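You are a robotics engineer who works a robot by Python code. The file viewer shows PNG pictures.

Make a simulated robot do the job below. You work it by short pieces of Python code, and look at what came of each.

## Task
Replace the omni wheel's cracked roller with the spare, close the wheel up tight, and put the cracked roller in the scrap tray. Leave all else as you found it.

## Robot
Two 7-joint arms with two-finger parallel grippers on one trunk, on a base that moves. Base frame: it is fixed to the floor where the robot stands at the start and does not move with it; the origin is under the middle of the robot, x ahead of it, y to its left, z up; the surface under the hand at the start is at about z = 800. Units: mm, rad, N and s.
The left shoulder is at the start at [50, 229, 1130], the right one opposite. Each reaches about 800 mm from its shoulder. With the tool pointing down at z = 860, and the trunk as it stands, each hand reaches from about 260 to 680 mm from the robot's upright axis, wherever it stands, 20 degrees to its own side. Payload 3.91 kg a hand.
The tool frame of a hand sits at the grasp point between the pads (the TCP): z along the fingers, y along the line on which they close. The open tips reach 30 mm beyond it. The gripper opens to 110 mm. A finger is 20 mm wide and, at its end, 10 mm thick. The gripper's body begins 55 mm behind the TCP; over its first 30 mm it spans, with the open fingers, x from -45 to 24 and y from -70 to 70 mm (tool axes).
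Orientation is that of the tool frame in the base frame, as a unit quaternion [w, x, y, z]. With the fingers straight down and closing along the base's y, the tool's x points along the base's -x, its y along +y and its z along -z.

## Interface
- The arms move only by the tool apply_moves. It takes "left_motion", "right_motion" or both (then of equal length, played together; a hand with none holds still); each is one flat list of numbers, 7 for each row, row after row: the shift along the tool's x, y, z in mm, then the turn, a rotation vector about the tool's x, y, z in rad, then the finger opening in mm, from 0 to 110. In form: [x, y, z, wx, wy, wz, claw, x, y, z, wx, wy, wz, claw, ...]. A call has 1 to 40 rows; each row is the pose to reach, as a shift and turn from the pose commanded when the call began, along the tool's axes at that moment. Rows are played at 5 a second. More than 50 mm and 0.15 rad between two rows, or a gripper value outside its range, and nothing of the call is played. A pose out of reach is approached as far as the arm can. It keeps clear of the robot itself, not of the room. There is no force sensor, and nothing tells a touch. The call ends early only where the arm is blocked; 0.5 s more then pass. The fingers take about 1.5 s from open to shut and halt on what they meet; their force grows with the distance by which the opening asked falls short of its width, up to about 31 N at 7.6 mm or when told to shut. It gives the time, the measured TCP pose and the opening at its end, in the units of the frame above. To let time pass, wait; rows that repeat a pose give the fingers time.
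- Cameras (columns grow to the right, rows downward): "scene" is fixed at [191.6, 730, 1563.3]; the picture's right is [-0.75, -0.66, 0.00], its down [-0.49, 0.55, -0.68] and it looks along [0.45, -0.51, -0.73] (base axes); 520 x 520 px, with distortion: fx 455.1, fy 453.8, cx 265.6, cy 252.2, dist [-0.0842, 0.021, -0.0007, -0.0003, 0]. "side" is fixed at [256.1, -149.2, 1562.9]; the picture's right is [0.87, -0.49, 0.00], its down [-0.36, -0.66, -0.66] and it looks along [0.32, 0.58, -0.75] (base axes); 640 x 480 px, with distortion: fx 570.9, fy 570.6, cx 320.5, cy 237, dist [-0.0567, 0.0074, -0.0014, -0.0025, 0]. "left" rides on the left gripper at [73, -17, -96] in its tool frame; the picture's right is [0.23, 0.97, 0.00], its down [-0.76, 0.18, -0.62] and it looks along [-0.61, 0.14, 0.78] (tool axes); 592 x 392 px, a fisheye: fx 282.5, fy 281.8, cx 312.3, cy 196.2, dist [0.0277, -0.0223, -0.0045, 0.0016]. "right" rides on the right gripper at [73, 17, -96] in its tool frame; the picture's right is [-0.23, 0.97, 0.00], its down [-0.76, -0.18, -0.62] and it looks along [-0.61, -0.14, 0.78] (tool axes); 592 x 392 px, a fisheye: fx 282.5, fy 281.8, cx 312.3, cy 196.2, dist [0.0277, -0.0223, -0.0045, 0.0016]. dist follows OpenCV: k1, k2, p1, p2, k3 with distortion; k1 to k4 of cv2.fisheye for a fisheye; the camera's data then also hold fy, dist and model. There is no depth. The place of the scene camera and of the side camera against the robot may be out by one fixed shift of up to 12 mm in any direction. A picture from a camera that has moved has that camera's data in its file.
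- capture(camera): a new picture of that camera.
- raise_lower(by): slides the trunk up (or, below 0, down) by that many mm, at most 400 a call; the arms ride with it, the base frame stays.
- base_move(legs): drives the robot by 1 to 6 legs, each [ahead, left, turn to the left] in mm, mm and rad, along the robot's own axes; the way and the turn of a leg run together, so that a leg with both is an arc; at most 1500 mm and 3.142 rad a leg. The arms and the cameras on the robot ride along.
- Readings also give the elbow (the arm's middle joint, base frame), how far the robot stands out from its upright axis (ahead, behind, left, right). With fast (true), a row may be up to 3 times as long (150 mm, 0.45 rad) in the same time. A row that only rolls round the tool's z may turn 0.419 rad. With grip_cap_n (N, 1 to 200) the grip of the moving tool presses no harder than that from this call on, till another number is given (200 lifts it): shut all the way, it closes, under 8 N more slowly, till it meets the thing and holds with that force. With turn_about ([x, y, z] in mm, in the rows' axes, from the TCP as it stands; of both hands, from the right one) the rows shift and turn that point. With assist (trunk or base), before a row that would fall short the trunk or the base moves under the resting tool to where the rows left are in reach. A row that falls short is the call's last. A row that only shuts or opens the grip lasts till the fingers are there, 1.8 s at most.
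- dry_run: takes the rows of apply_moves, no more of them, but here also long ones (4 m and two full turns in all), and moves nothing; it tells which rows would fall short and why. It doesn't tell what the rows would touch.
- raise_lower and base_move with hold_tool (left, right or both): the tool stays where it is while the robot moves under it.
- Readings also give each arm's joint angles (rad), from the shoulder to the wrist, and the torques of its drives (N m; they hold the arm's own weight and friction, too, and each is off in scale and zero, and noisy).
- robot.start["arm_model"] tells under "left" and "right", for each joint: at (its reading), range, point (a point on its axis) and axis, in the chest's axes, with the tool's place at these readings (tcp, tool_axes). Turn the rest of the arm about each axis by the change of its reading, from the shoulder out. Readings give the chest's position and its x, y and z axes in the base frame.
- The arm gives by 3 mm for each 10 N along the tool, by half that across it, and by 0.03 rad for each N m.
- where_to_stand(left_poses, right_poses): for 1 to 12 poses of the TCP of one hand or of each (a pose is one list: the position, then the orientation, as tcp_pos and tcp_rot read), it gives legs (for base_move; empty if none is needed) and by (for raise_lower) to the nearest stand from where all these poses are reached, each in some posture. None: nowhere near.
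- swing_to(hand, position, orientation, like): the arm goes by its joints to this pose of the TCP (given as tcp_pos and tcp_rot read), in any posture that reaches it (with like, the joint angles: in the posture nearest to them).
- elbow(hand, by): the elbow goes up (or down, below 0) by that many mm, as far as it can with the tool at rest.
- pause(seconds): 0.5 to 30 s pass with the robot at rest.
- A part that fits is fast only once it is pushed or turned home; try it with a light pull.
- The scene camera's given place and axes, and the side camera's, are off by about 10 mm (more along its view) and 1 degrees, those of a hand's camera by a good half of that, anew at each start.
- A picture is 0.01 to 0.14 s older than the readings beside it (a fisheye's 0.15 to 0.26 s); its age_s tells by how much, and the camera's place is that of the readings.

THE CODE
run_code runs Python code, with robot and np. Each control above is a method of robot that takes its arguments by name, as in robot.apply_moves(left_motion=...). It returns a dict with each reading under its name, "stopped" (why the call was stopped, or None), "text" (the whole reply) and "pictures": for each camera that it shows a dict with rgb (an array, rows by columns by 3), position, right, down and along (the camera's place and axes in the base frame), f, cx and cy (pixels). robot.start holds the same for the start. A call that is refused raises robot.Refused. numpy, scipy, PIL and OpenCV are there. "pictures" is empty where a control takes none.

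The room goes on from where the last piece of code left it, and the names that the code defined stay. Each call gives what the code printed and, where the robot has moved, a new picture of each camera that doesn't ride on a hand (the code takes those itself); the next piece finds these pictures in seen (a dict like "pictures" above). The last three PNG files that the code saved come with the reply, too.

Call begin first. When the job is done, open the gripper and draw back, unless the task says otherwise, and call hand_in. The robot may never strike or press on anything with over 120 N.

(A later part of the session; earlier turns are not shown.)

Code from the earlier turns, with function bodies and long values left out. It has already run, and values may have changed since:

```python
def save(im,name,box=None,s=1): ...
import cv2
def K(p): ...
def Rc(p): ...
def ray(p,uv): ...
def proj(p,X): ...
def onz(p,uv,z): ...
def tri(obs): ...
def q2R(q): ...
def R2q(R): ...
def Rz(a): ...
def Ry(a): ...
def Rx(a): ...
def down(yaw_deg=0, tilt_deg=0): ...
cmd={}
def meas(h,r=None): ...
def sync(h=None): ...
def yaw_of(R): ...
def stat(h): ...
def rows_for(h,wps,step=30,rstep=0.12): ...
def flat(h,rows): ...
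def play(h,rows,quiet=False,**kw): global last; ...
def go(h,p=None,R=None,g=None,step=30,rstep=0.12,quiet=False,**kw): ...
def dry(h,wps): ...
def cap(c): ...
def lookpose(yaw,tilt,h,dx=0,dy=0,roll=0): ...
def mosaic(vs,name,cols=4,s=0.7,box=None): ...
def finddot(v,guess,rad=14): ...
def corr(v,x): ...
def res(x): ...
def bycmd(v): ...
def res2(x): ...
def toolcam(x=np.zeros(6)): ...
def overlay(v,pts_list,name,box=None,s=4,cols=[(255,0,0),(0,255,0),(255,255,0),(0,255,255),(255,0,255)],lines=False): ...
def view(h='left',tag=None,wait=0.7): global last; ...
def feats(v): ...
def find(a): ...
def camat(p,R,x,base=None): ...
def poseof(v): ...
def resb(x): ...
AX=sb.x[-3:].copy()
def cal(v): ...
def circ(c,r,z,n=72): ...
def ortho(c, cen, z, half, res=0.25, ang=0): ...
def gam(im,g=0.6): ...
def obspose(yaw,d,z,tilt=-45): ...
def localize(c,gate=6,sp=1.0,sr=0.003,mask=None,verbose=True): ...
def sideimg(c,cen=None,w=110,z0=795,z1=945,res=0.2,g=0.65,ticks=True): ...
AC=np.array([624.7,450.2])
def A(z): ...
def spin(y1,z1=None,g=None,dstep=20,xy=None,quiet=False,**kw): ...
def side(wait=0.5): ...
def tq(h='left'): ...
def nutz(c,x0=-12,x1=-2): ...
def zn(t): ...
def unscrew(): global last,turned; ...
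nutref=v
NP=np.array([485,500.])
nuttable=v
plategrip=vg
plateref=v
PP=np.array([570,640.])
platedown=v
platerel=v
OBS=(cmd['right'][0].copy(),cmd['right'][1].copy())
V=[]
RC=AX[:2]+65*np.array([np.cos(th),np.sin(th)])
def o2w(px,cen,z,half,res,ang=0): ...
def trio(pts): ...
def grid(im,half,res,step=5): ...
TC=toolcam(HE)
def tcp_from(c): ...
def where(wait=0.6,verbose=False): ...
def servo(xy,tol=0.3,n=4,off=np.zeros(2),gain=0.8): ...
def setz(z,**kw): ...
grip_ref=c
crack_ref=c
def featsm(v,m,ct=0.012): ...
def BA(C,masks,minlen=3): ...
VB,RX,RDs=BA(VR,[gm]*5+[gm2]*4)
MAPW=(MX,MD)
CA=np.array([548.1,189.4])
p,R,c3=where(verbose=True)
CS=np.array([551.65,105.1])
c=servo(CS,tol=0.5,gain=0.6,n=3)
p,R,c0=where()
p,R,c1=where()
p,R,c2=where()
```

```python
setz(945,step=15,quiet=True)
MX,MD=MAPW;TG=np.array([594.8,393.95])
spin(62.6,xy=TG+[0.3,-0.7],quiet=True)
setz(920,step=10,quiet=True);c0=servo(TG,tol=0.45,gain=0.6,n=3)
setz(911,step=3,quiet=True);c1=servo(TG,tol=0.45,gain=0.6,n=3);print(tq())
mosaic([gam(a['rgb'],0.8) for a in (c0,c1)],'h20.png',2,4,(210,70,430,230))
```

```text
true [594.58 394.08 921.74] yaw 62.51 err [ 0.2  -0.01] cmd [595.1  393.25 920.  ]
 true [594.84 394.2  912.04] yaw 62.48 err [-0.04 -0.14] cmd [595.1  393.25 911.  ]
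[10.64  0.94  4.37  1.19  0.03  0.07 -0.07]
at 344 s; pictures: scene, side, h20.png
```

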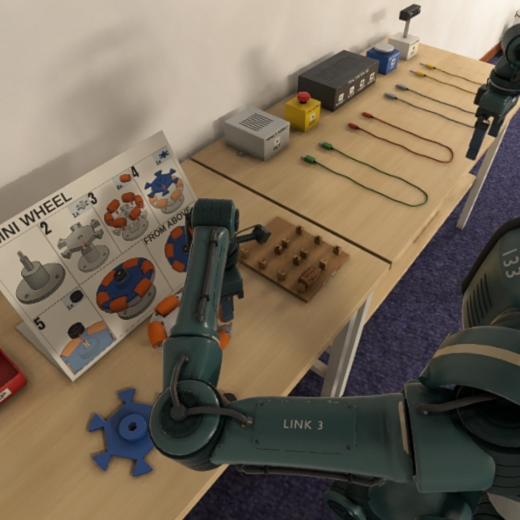

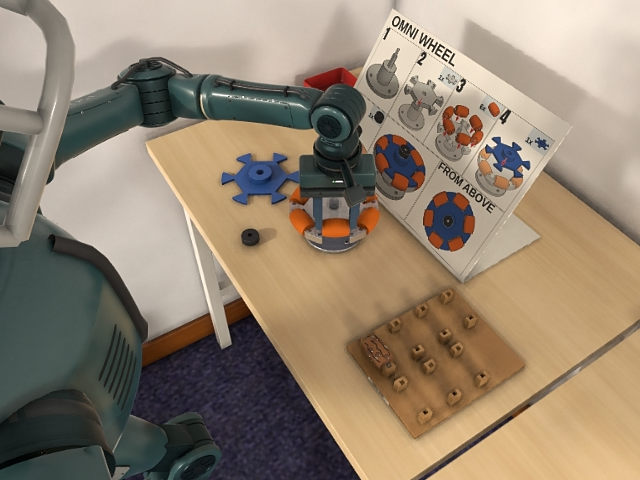

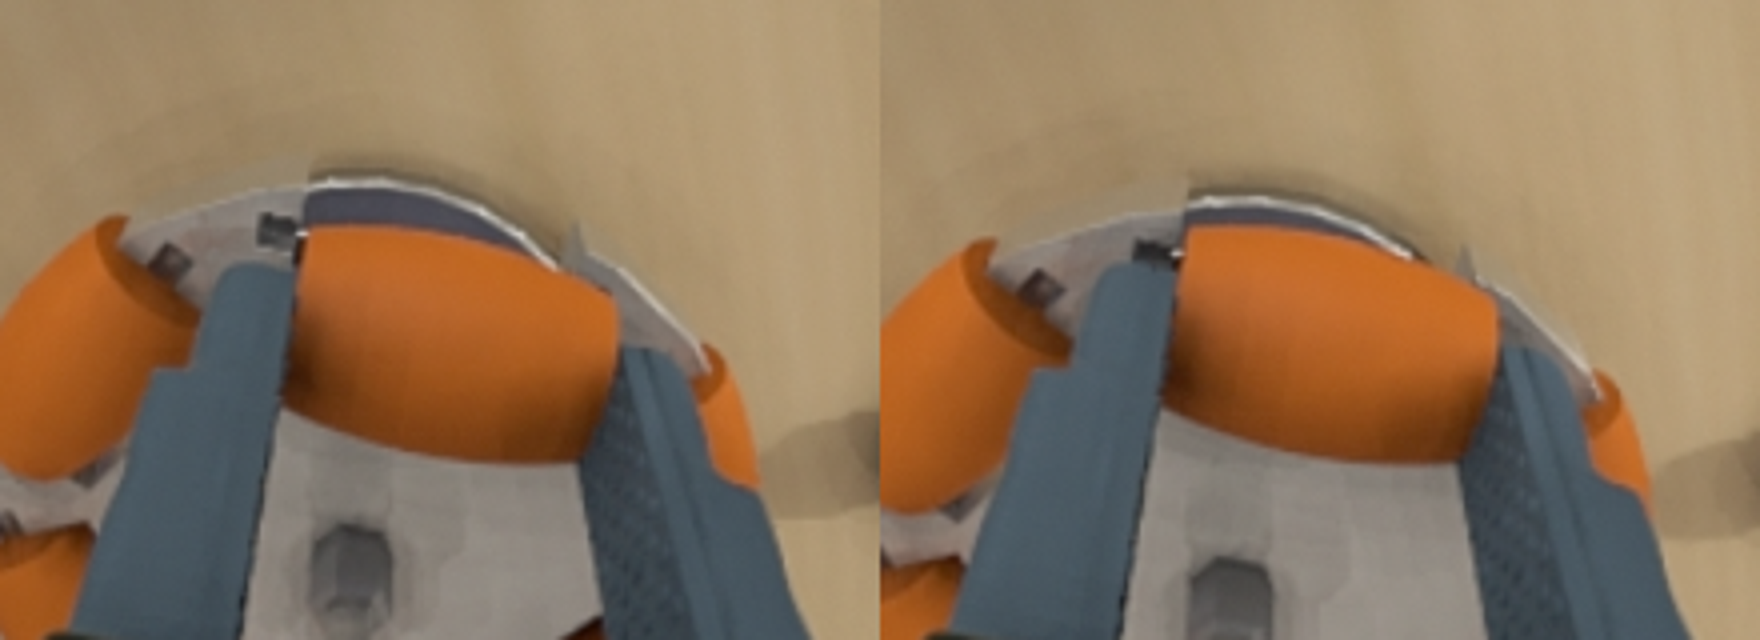

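```python
for z in (908.5,906,903.5,901,899,897,895,893,891.6,890.6):
    setz(z,quiet=True);p,R,c=where(0.5);print(z,p,meas('left')[0],tq())
    if p[2]-z>2.6: break
mosaic([gam(a['rgb'],0.8) for a in (c,grip_ref)],'h21.png',2,4,(210,70,430,230))
```

```text
908.5 [595.07 394.27 909.83] [595.6 395.9 909.5] [10.49  0.64  4.37  1.26  0.03  0.08 -0.07]
906 [594.8  393.99 907.08] [593.9 395.2 907.1] [10.46  0.85  4.27  1.23  0.03  0.08 -0.06]
903.5 [595.11 393.75 904.71] [595.2 394.6 904.7] [10.26  0.31  4.39  1.24  0.01  0.06 -0.07]
901 [595.1  393.76 901.59] [595.  394.3 902.1] [10.59  0.73  4.38  1.23  0.03  0.07 -0.06]
899 [595.22 393.58 899.38] [595.2 394.9 898.8] [10.53  0.64  4.27  1.18  0.03  0.08 -0.04]
897 [595.17 393.62 897.75] [593.9 394.8 897.6] [10.53  0.68  4.41  1.27  0.04  0.04 -0.06]
895 [594.64 393.76 895.93] [594.6 394.  895.9] [10.27  0.54  4.3   1.12  0.12  0.15 -0.09]
893 [594.7  393.75 893.6 ] [594.1 393.7 894. ] [10.52  0.65  4.34  1.31  0.04  0.04 -0.06]
891.6 [594.68 393.72 893.23] [594.7 395.4 894. ] [ 9.97  0.58  3.93  1.14  0.05  0.03 -0.06]
890.6 [594.52 393.72 893.17] [594.7 395.4 893.8] [ 9.46  0.6   3.64  1.09  0.06  0.07 -0.07]
at 354 s; pictures: scene, side, h21.png
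```

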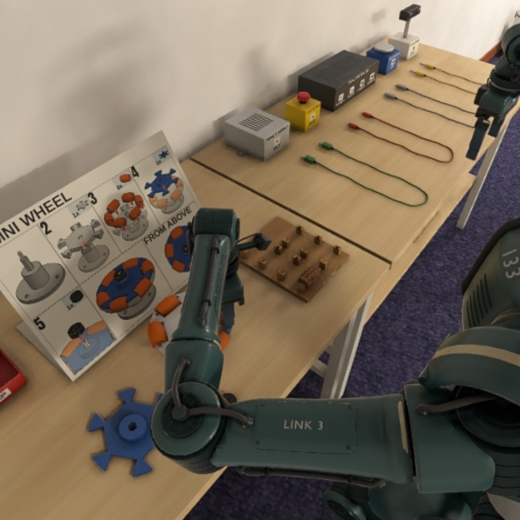

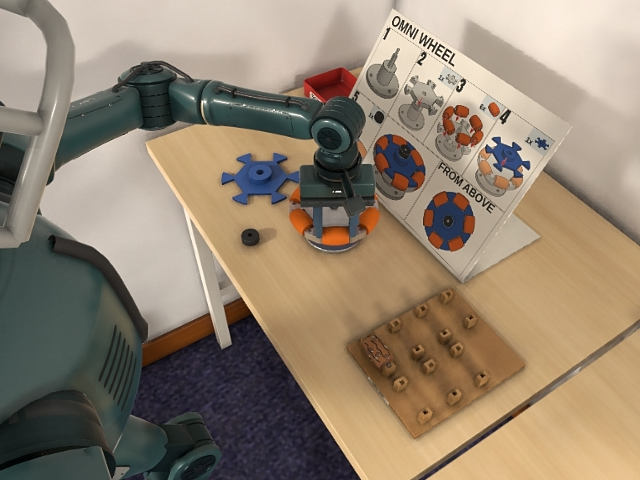

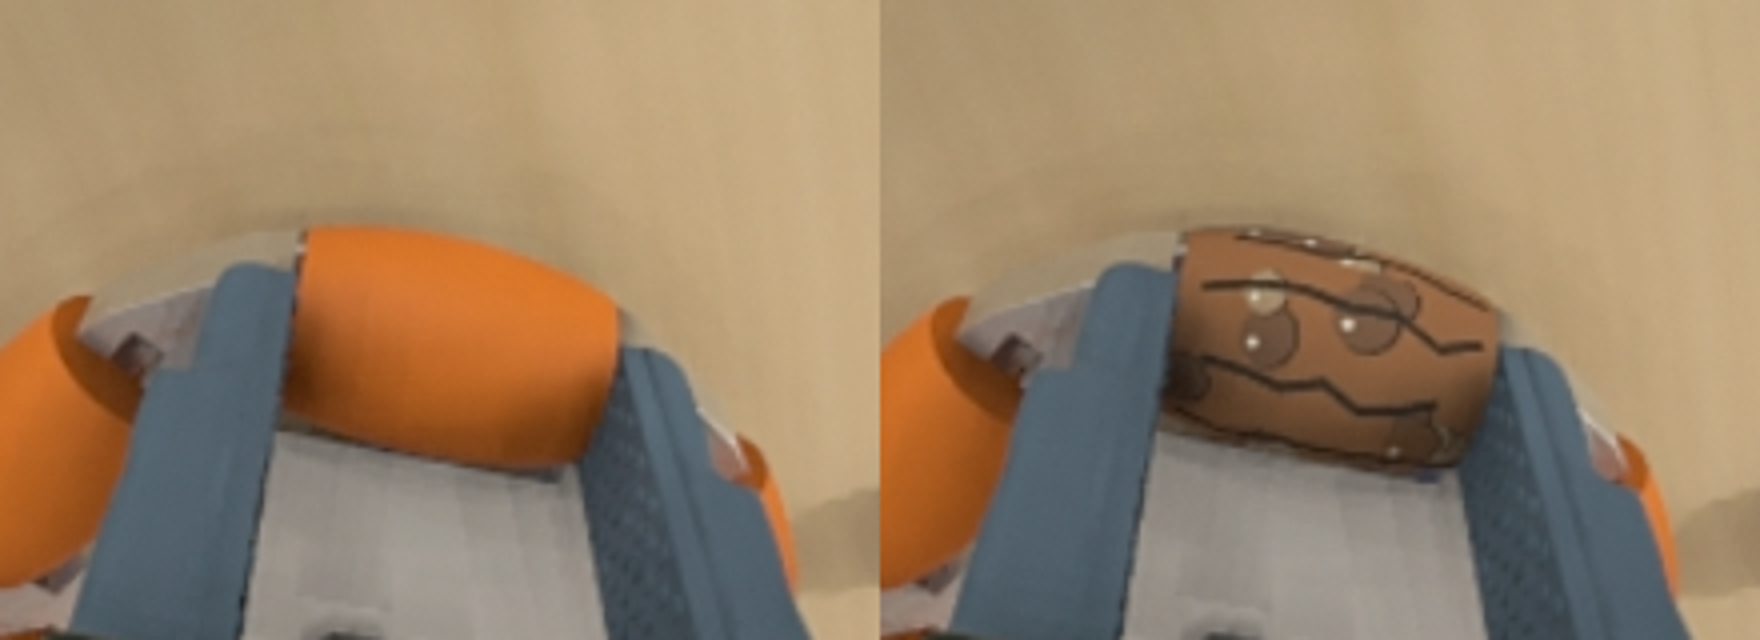

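```python
setz(892,quiet=True);go('left',g=54,quiet=True);setz(915,step=5,quiet=True)
spin(62,z1=930,xy=RC+[20,35],g=90,quiet=True);p,R,c1=where()
spin(60,z1=955,xy=AC,quiet=True);p,R,c2=where()
mosaic([gam(ortho(a,AX,863.3,92,0.2,62.5),0.8) for a in (c1,V[1])],'o22.png',2,1)
mosaic([grid(gam(ortho(a,RC,863.3,40,0.1,62.5),0.8),40,0.1)[150:650] for a in (c1,V[1],c2,V[0])],'o22b.png',2,1)
```

```text
at 359 s; pictures: scene, side, o22.png, o22b.png
```

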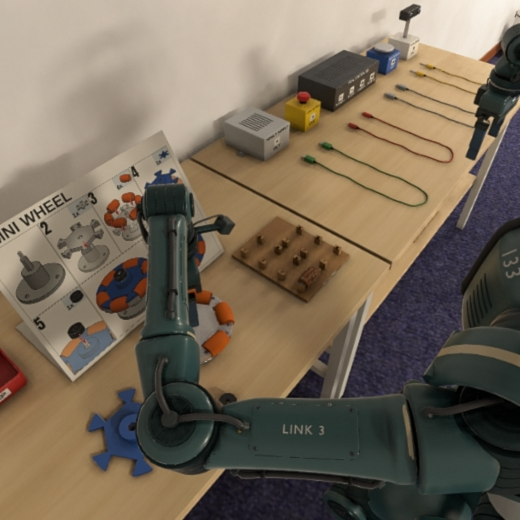

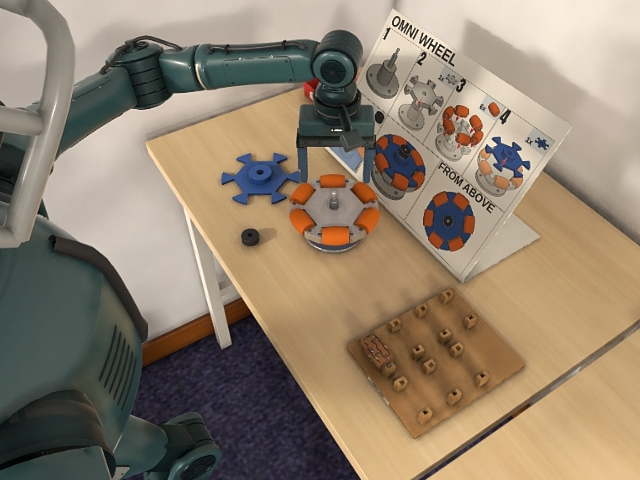

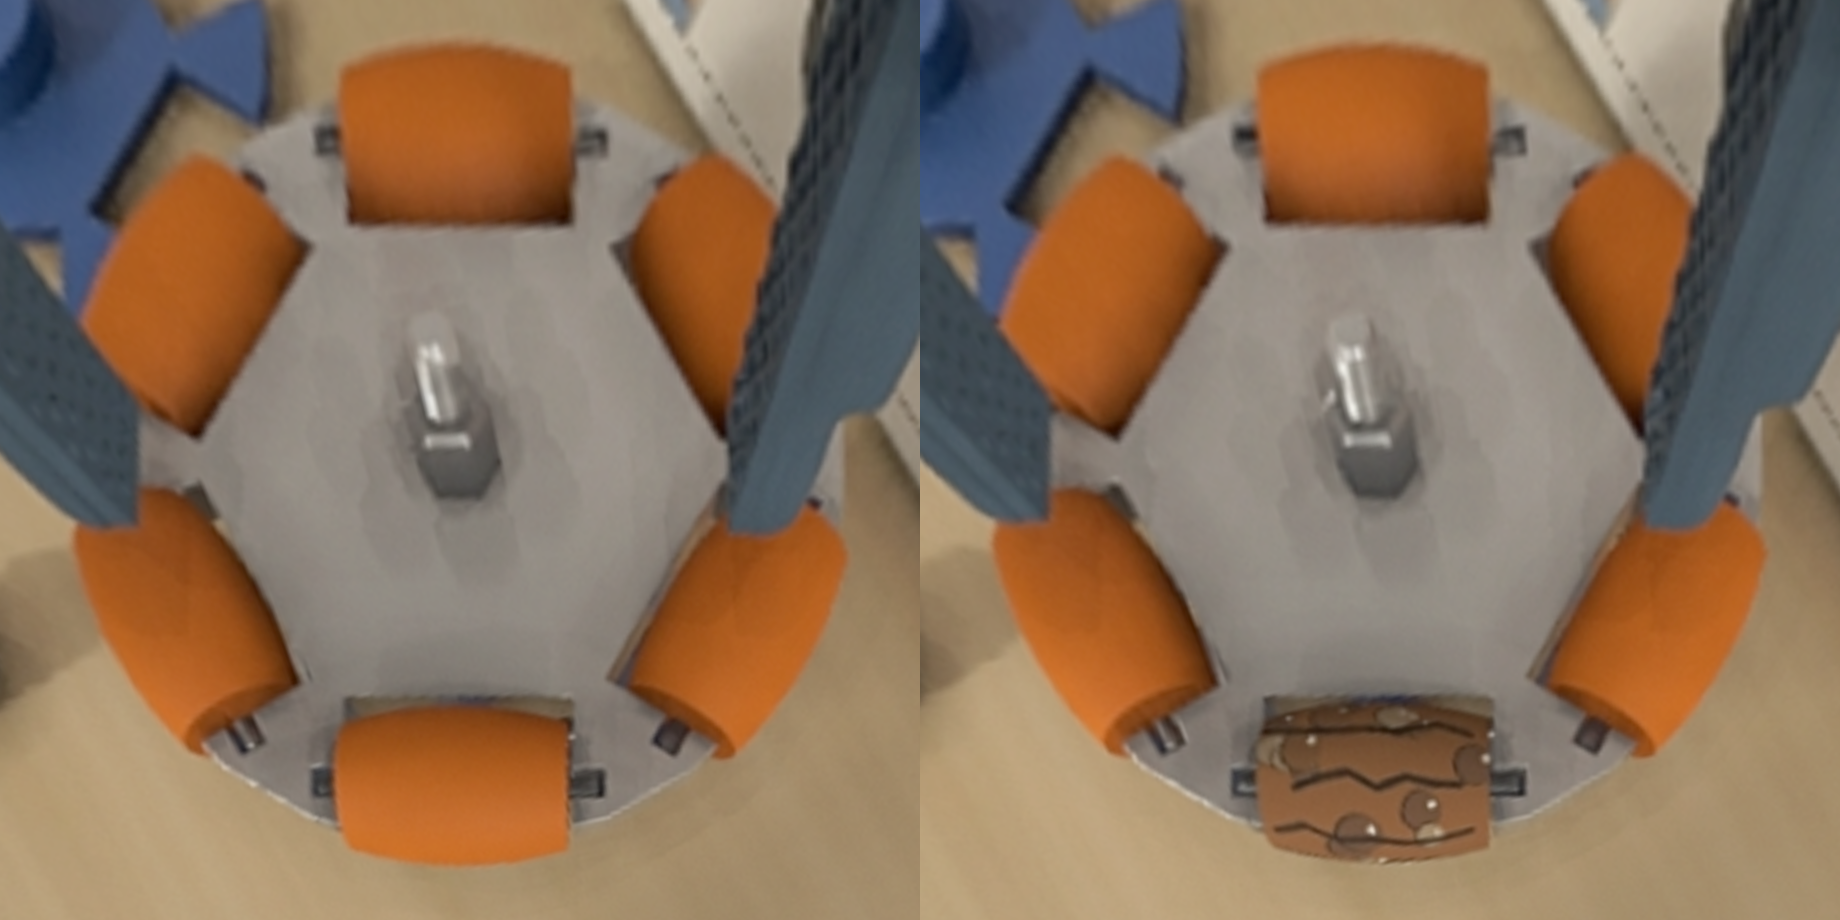

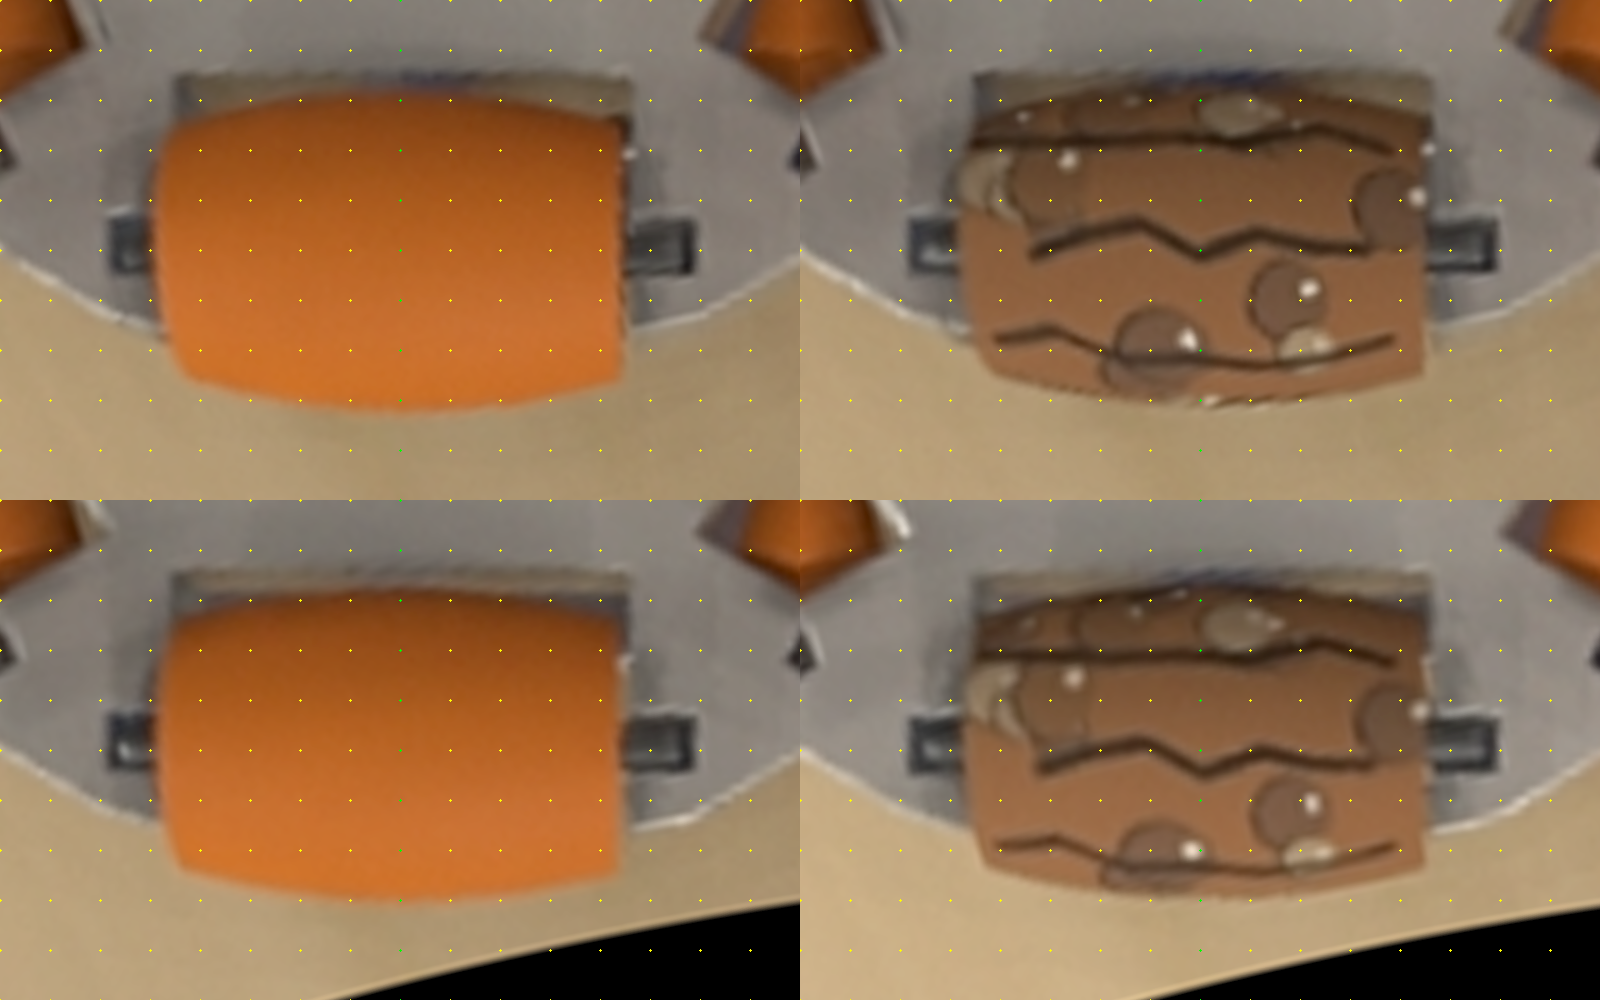

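```python
go('left',[PP[0],PP[1],955],g=70,quiet=True)
play('right',rows_for('right',[(np.array([440,-40,1060.]),down(0),110),(OBS[0]+[-70,-130,90],OBS[1],110),(OBS[0],OBS[1],110)]))
setz(850,step=20,quiet=True);setz(837.3,step=4);v=view()
def blue_mask(v):
    g=v['rgb'].astype(float);return (g[...,2]-g[...,0])/(g.sum(2)+30)
def inhand(ref,cur,mask,f=blue_mask):
    # fit rigid shift (tool x,y,z,yaw) of the held part via ortho images in the tool frame
    out=[]
    for v in (ref,cur):
        t=dict(TC);t['rgb']=v['rgb'];out.append(t)
    return out
def toolortho(v,z,half,res,F=None):
    n=int(2*half/res);a=(np.arange(n)+0.5)*res-half;U,Vv=np.meshgrid(a,a)   # U: tool y, V: -tool x
    uv=proj(TC,np.c_[-Vv.ravel(),U.ravel(),np.full(n*n,z)]).astype(np.float32)
    src=v['rgb'].astype(np.uint8) if F is None else F(v).astype(np.float32)
    return cv2.remap(src,uv[:,0].reshape(n,n),uv[:,1].reshape(n,n),cv2.INTER_CUBIC)
def plate_off(ref,cur):
    res=0.25;half=90;a=toolortho(ref,29,half,res,blue_mask);b=toolortho(cur,29,half,res,blue_mask)
    a=np.clip(a,0.02,0.12);b=np.clip(b,0.02,0.12)
    n=a.shape[0];q=(np.arange(n)+.5)*res-half;U,Vv=np.meshgrid(q,q)
    m=((np.hypot(U,Vv)>35)&(np.hypot(U,Vv)<84)&(Vv<-8)).astype(np.uint8)
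    W=np.eye(2,3,dtype=np.float32)
    cc,W=cv2.findTransformECC(cv2.GaussianBlur(a,(0,0),3),cv2.GaussianBlur(b,(0,0),3),W,cv2.MOTION_AFFINE,(3,200,1e-6),m,1)
    ctr=np.array([n/2-.5,n/2-.5]);d=(W[:,:2]@ctr+W[:,2]-ctr)*res
    return dict(cc=round(cc,3),tx=round(float(-d[1]),2),ty=round(float(d[0]),2),rot=round(float(np.degrees((W[1,0]-W[0,1])/2)),2),sx=round(float(W[1,1]),4),sy=round(float(W[0,0]),4))
print(plate_off(platedown,v),plate_off(platedown,platerel),plate_off(platedown,plateref))
mosaic([gam(a['rgb'],0.8) for a in (v,platerel)],'h23.png',2,3,(160,0,470,260))
```

```text
right t 366.5 pos [538.7 326.2 900.8] err [-0.16 -1.77  0.8 ] rot err(deg) [-0.08 -0.13  0.12] yaw 55.1 w 110.1 q [ 1.33  0.31 -1.65  1.86 -2.39  0.89 -2.32] stop None
left t 369.3 pos [568.7 641.3 840.3] err [-1.3  1.3  3. ] rot err(deg) [-0.16  0.04  0.  ] yaw 60.0 w 70.0 q [ 1.09  1.13 -1.25  1.5   1.38 -1.43  1.4 ] stop None
{'cc': 1.0, 'tx': 0.35, 'ty': -0.8, 'rot': -0.04, 'sx': 0.9933, 'sy': 0.9934} {'cc': 1.0, 'tx': -0.64, 'ty': 0.14, 'rot': 0.0, 'sx': 1.0071, 'sy': 1.0074} {'cc': 0.997, 'tx': 0.19, 'ty': -0.03, 'rot': -0.29, 'sx': 1.0007, 'sy': 0.9946}
at 370 s; pictures: scene, side, h23.png
```

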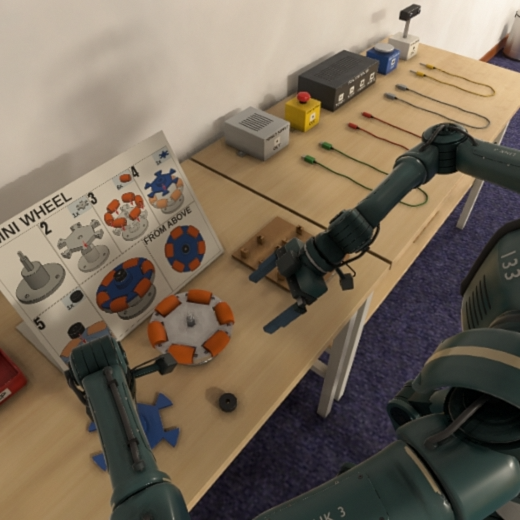

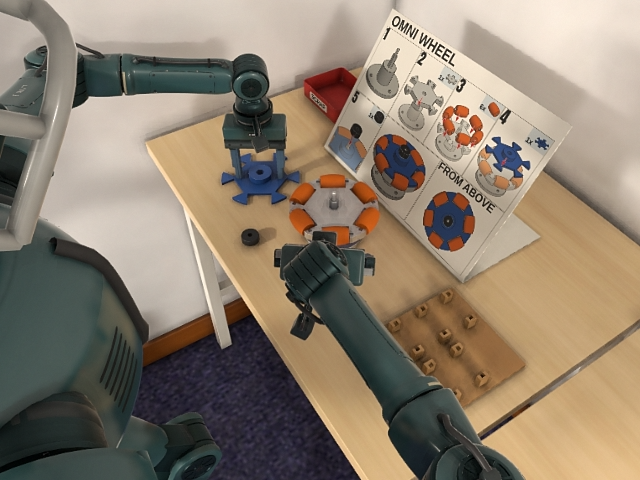

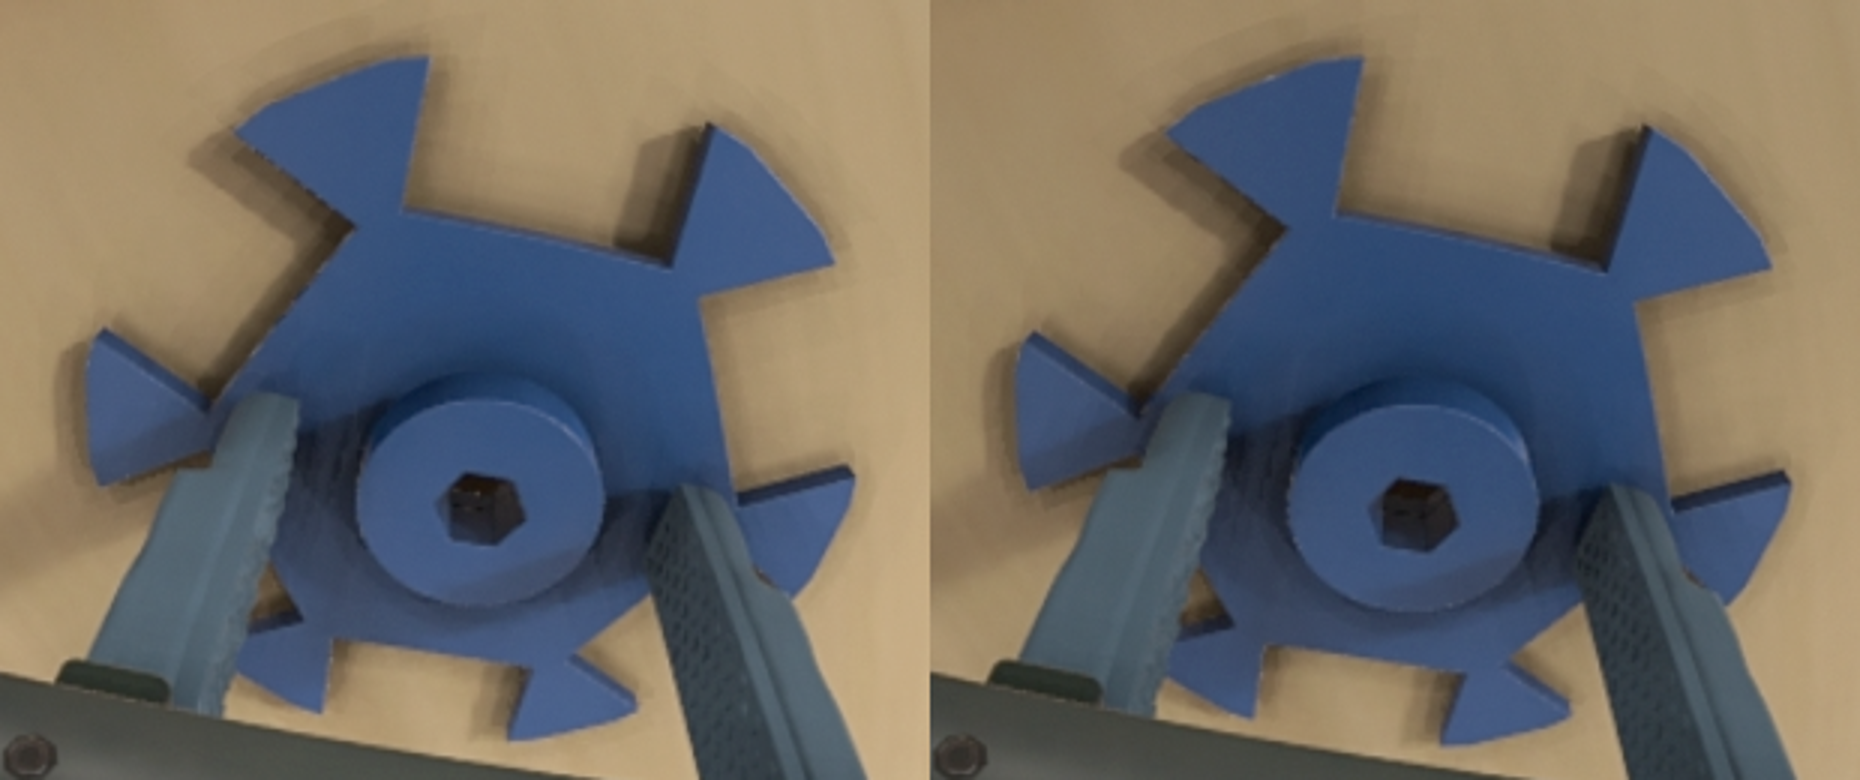

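```python
setz(836.6,quiet=True);go('left',g=50,quiet=True);go('left',g=0,grip_cap_n=200);last=robot.pause(seconds=0.6);stat('left');print(tq())
v=view(wait=0);print(plate_off(platedown,v))
setz(850,step=4,quiet=True);v=view();print(plate_off(platedown,v))
setz(955,step=15,quiet=True);go('left',A(955),step=20)
p,R,c=where(verbose=True);print(p,yaw_of(R),plate_off(plateref,c))
cg,x=localize(cal(plategrip),sp=0.6,sr=0.0015);pg,Rg=tcp_from(cg);print('seated pose',pg,yaw_of(Rg),Rg[:,2],(pg+Rg@[0,0,30]))
cs=side(0);save(sideimg(cs,w=100,z0=815,z1=955,res=0.14),'s24.png');mosaic([gam(a['rgb'],0.8) for a in (c,plateref)],'h24.png',2,3,(160,0,470,260))
```

```text
left t 372.4 pos [569.  641.3 838. ] err [-1.   1.3  1.4] rot err(deg) [-0.2  -0.11  0.  ] yaw 60.0 w 43.7 q [ 1.09  1.13 -1.25  1.5   1.38 -1.43  1.4 ] stop None
left t 373.0 pos [569.  641.3 838. ] err [-1.   1.3  1.4] rot err(deg) [-0.16  0.04  0.  ] yaw 60.0 w 43.7 q [ 1.09  1.13 -1.25  1.5   1.38 -1.43  1.4 ] stop None
[ 8.45  3.97  4.12  0.72 -0.07 -0.23 -0.04]
{'cc': 1.0, 'tx': -0.32, 'ty': -0.07, 'rot': -0.01, 'sx': 1.0009, 'sy': 1.0008}
{'cc': 1.0, 'tx': -0.05, 'ty': 0.02, 'rot': -0.01, 'sx': 0.9968, 'sy': 0.9991}
left t 379.0 pos [625.7 451.1 955.6] err [1.  0.9 0.6] rot err(deg) [-0.1  -0.06  0.  ] yaw 60.0 w 43.7 q [ 1.36  0.69 -1.22  1.49  1.39 -1.77  1.79] stop None
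localize n 154 inl 140 med 0.19 [-0.23 -0.21 -0.53] [-0.02 -0.03  0.03]
[625.06 450.8  955.88] 59.92437407108221 {'cc': 0.999, 'tx': -0.33, 'ty': -0.11, 'rot': 0.26, 'sx': 1.0002, 'sy': 1.0011}
localize n 83 inl 71 med 0.30 [-0.03 -0.58 -0.6 ] [ 0.07 -0.04  0.05]
seated pose [624.84 450.43 900.05] 59.93075132898359 [ 0.   -0.01 -1.  ] [624.93 450.27 870.05]
at 380 s; pictures: scene, side, s24.png, h24.png
```

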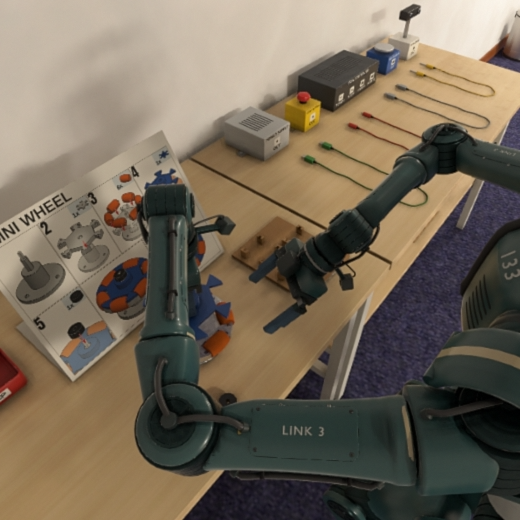

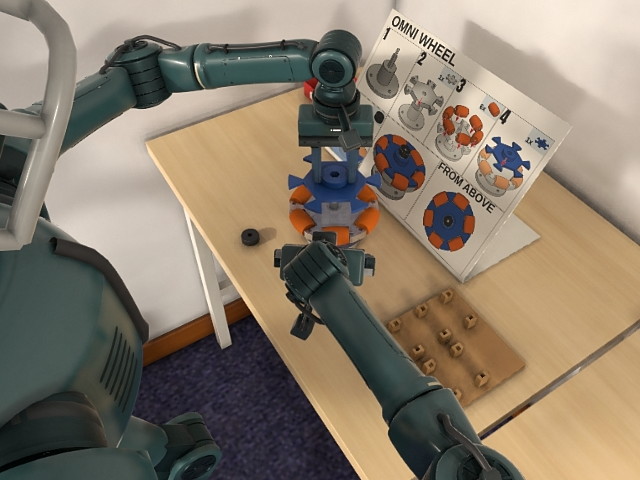

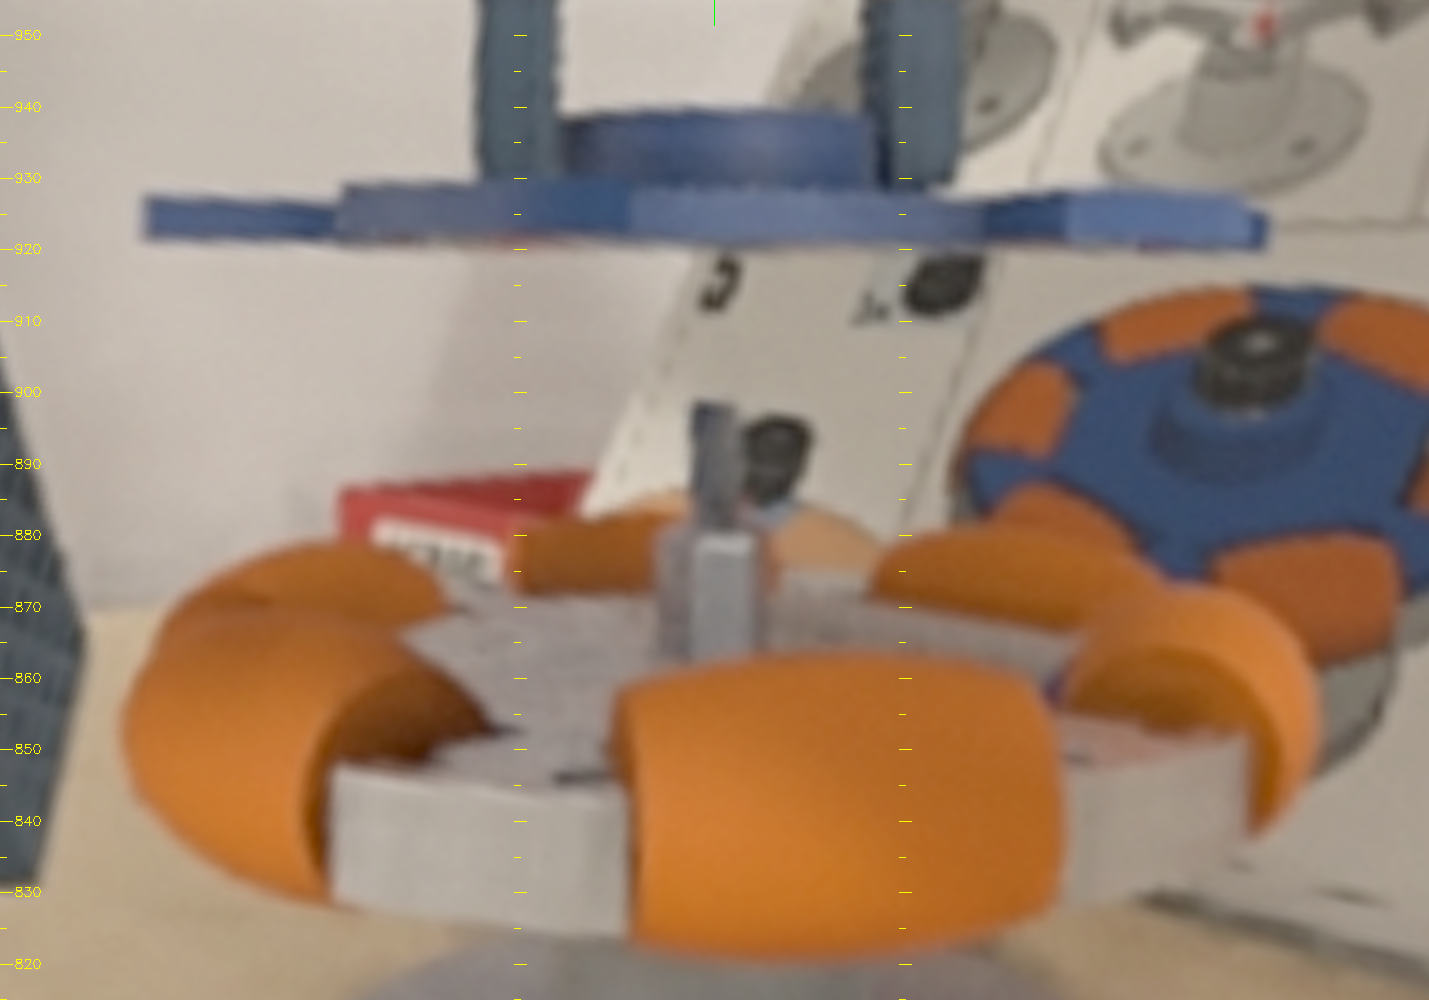

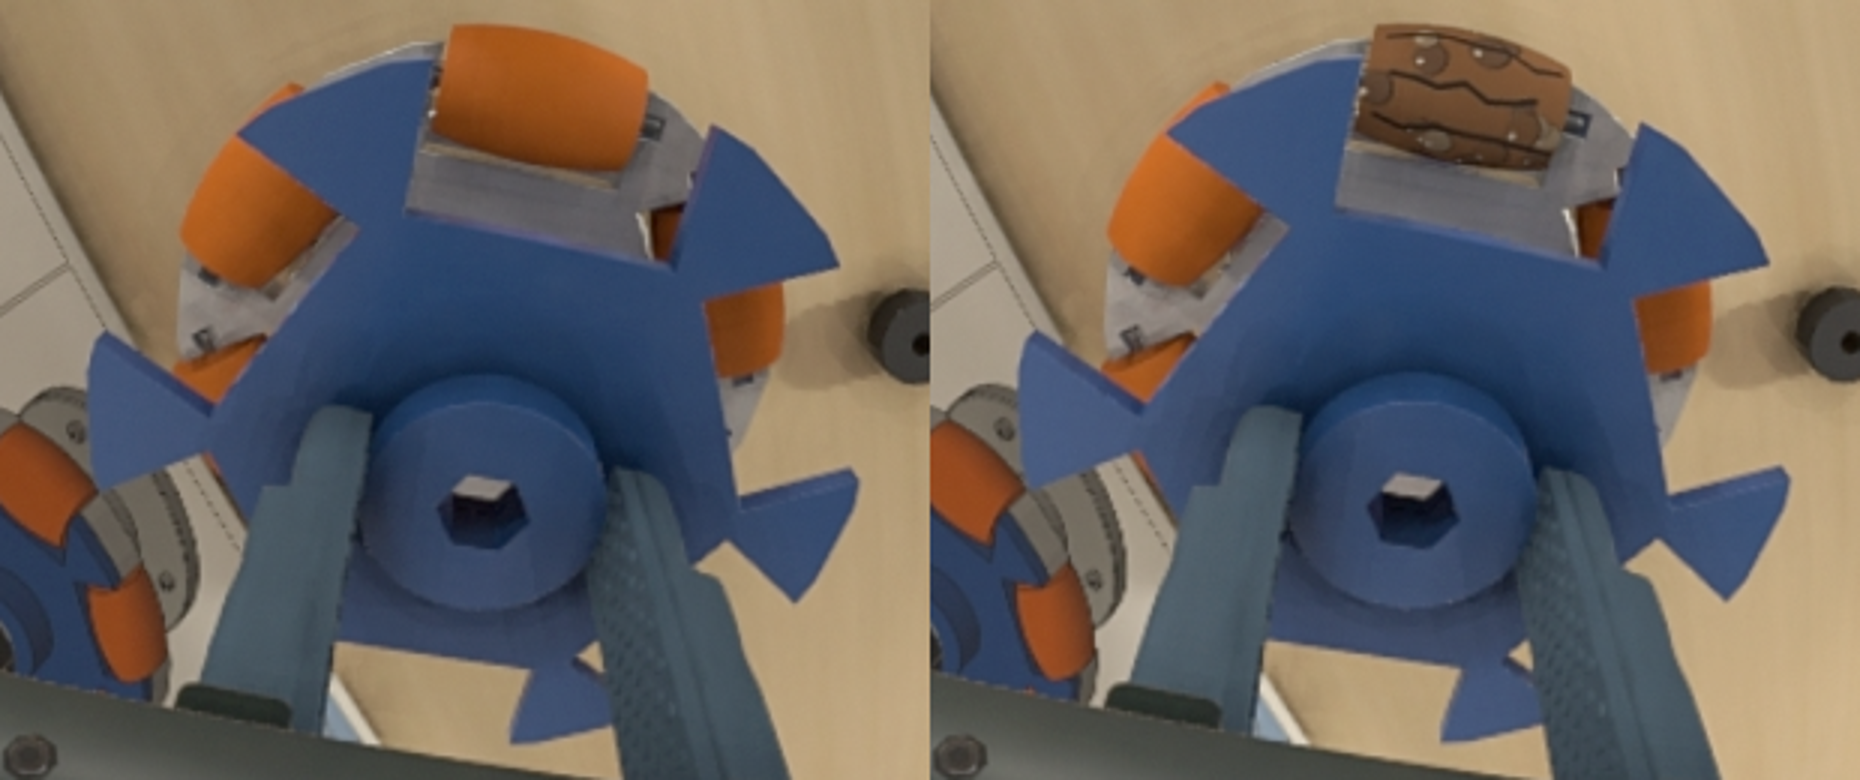

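```python
TP=np.array([624.8,450.3])
spin(60.2,z1=938,quiet=True);c=servo(TP,tol=0.5,gain=0.6,n=2)
setz(918,step=3,quiet=True);c=servo(TP,tol=0.4,gain=0.6,n=4);print(tq())
for z in (916,914,912,910,908,906,904,902,900,898.6,897.6):
    setz(z,quiet=True);p,R,c=where(0.5);print(z,p,'%.2f'%yaw_of(R),meas('left')[0],tq())
    if p[2]-z>2.8: break
cs=side(0);save(sideimg(cs,w=100,z0=815,z1=925,res=0.14),'s25.png');mosaic([gam(a['rgb'],0.8) for a in (c,plategrip)],'h25.png',2,3,(160,0,470,260))
```

```text
true [624.62 451.53 938.54] yaw 59.97 err [ 0.18 -1.12] cmd [624.7 450.2 938. ]
 true [624.64 450.4  938.81] yaw 59.92 err [0.15 0.03] cmd [624.81 449.53 938.  ]
 true [625.11 450.47 919.32] yaw 59.93 err [-0.32 -0.04] cmd [624.81 449.53 918.  ]
[11.52  1.22  4.71  1.23  0.04  0.07 -0.06]
916 [624.83 450.27 917.29] 59.93 [623.9 451.4 917.2] [11.41  0.84  4.71  1.17  0.03  0.06 -0.06]
914 [624.97 450.21 915.34] 59.96 [625.2 449.9 915.5] [11.49  0.97  4.67  1.23  0.02  0.06 -0.07]
912 [624.69 450.   912.93] 59.93 [624.5 450.4 914.6] [11.37  0.79  4.68  1.18  0.03  0.07 -0.07]
910 [624.69 450.03 911.14] 59.92 [624.1 451.1 910.9] [11.42  1.08  4.75  1.19  0.03  0.06 -0.07]
908 [624.73 450.04 909.27] 59.95 [623.9 450.6 908.5] [11.43  0.91  4.68  1.16  0.02  0.07 -0.06]
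906 [624.88 450.18 907.37] 59.90 [624.2 450.7 906.5] [11.26  1.05  4.68  1.21  0.03  0.07 -0.07]
904 [624.9  450.08 904.83] 59.94 [624.1 449.4 904.8] [11.33  1.16  4.72  1.26  0.03  0.1  -0.06]
902 [624.83 450.17 903.79] 59.94 [624.8 449.9 903.6] [11.25  0.89  4.72  1.19 -0.02  0.14 -0.06]
900 [624.93 450.41 901.68] 59.87 [624.2 451.5 903. ] [11.36  0.93  4.76  1.24 -0.04  0.17 -0.08]
898.6 [624.8  450.14 900.36] 59.94 [624.1 450.3 900.4] [11.41  1.09  4.72  1.24 -0.04  0.13 -0.06]
897.6 [625.01 450.19 899.96] 59.94 [624.6 450.5 900.3] [10.96  1.51  4.54  1.45 -0.09  0.31 -0.05]
at 395 s; pictures: scene, side, s25.png, h25.png
```

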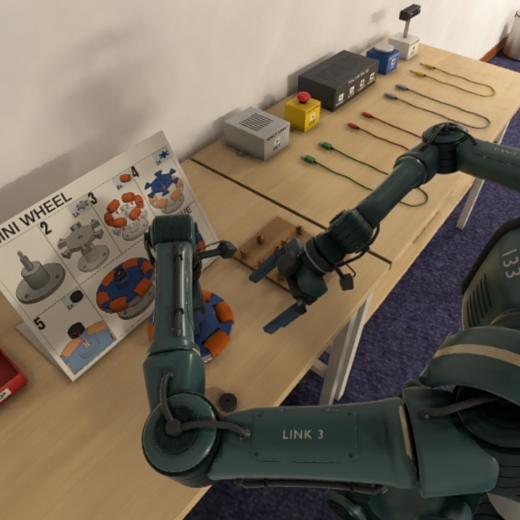

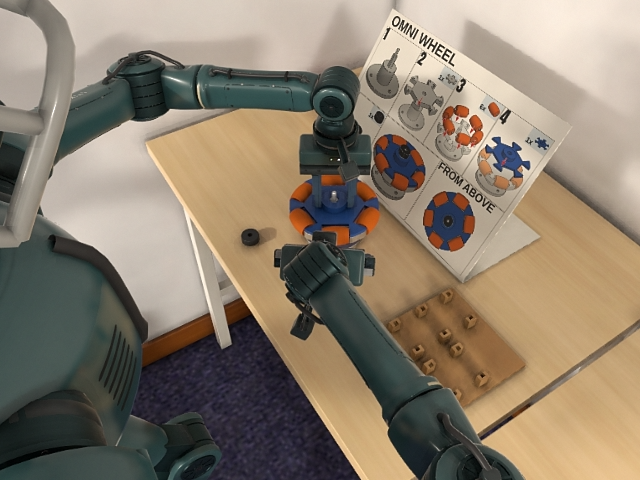

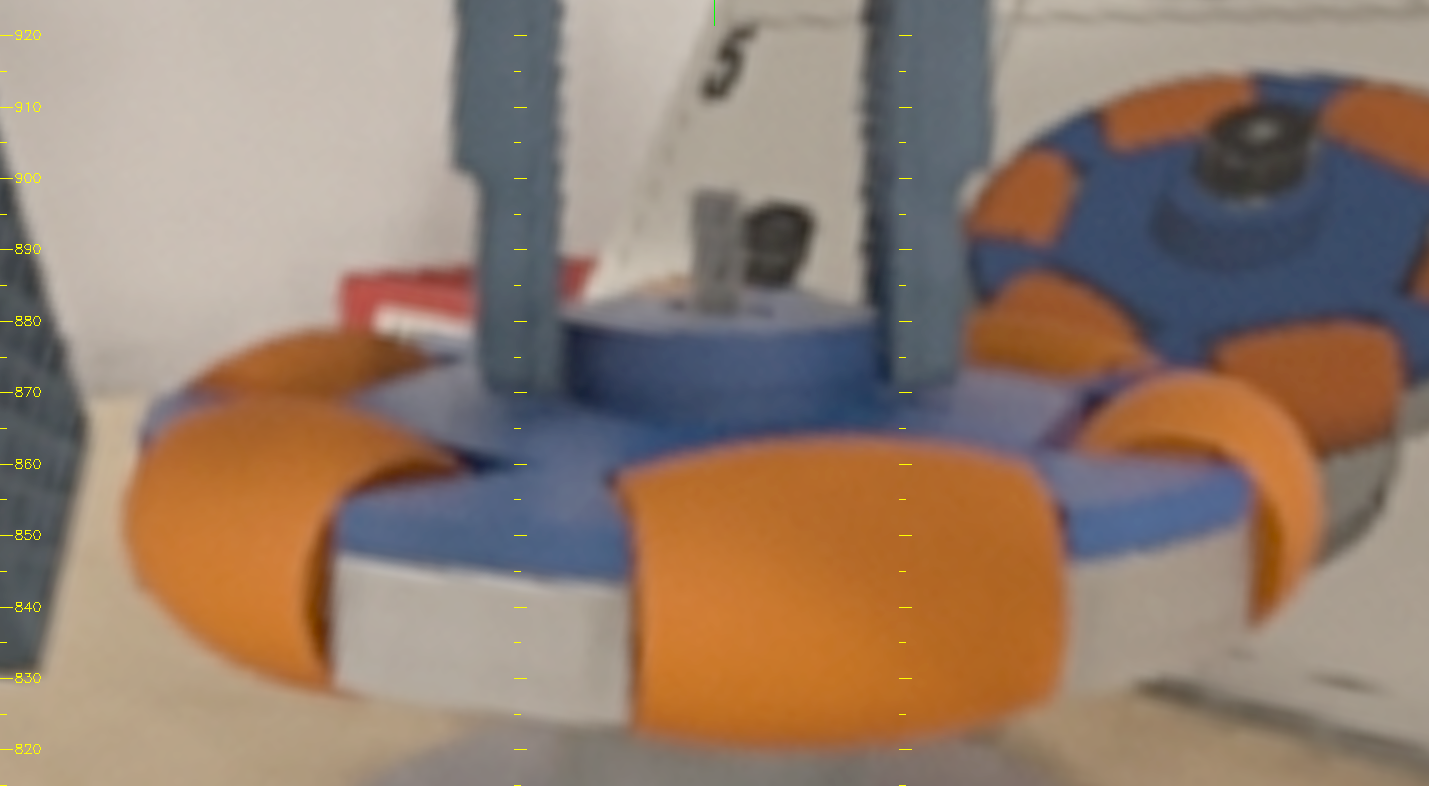

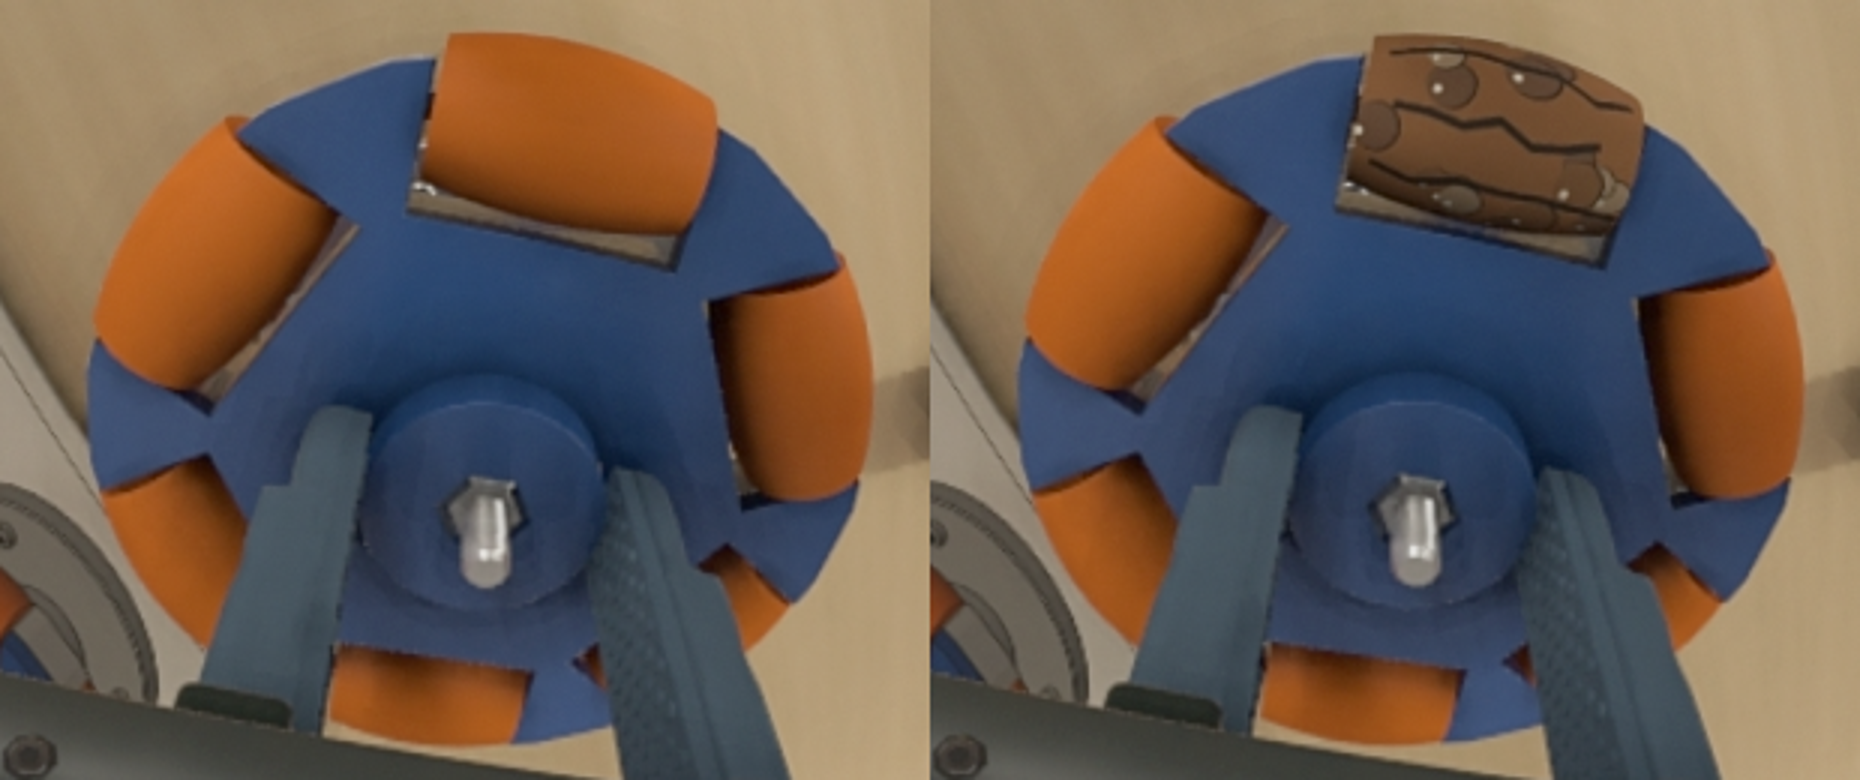

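```python
setz(898.8,quiet=True);go('left',g=70,quiet=True);setz(950,step=10,quiet=True)
cs=side();save(sideimg(cs,w=100,z0=815,z1=925,res=0.14),'s26.png')
spin(0,dstep=15,g=55,quiet=True);go('left',[NP[0],NP[1],950],quiet=True);setz(845,step=20,quiet=True);setz(831.6,step=4)
v=view()
def dark(v): return np.clip(v['rgb'].astype(float)[...,0],0,255)
def nutc(v,z=16.3):
    res=0.1;im=toolortho(v,z,22,res).astype(float);n=im.shape[0];q=(np.arange(n)+.5)*res-22
    return im
def ring(im,res=0.1,half=22):
    im=gam(np.clip(im,0,255).astype(np.uint8),0.55).copy()
    for r in (3.8,15.3): cv2.circle(im,(int(half/res*16)-8,int(half/res*16)-8),int(r/res*16),(0,255,0),1,cv2.LINE_AA,4)
    return im
mosaic([ring(nutc(a)) for a in (v,nuttable,nutref)],'h26.png',3,1.3)
```

```text
left t 404.6 pos [485.2 499.4 832.5] err [ 0.2 -0.6  0.9] rot err(deg) [-0.11 -0.11  0.  ] yaw -0.0 w 54.6 q [ 1.06  1.11 -1.37  2.01  1.26 -1.44  0.9 ] stop None
at 405 s; pictures: scene, side, s26.png, h26.png
```

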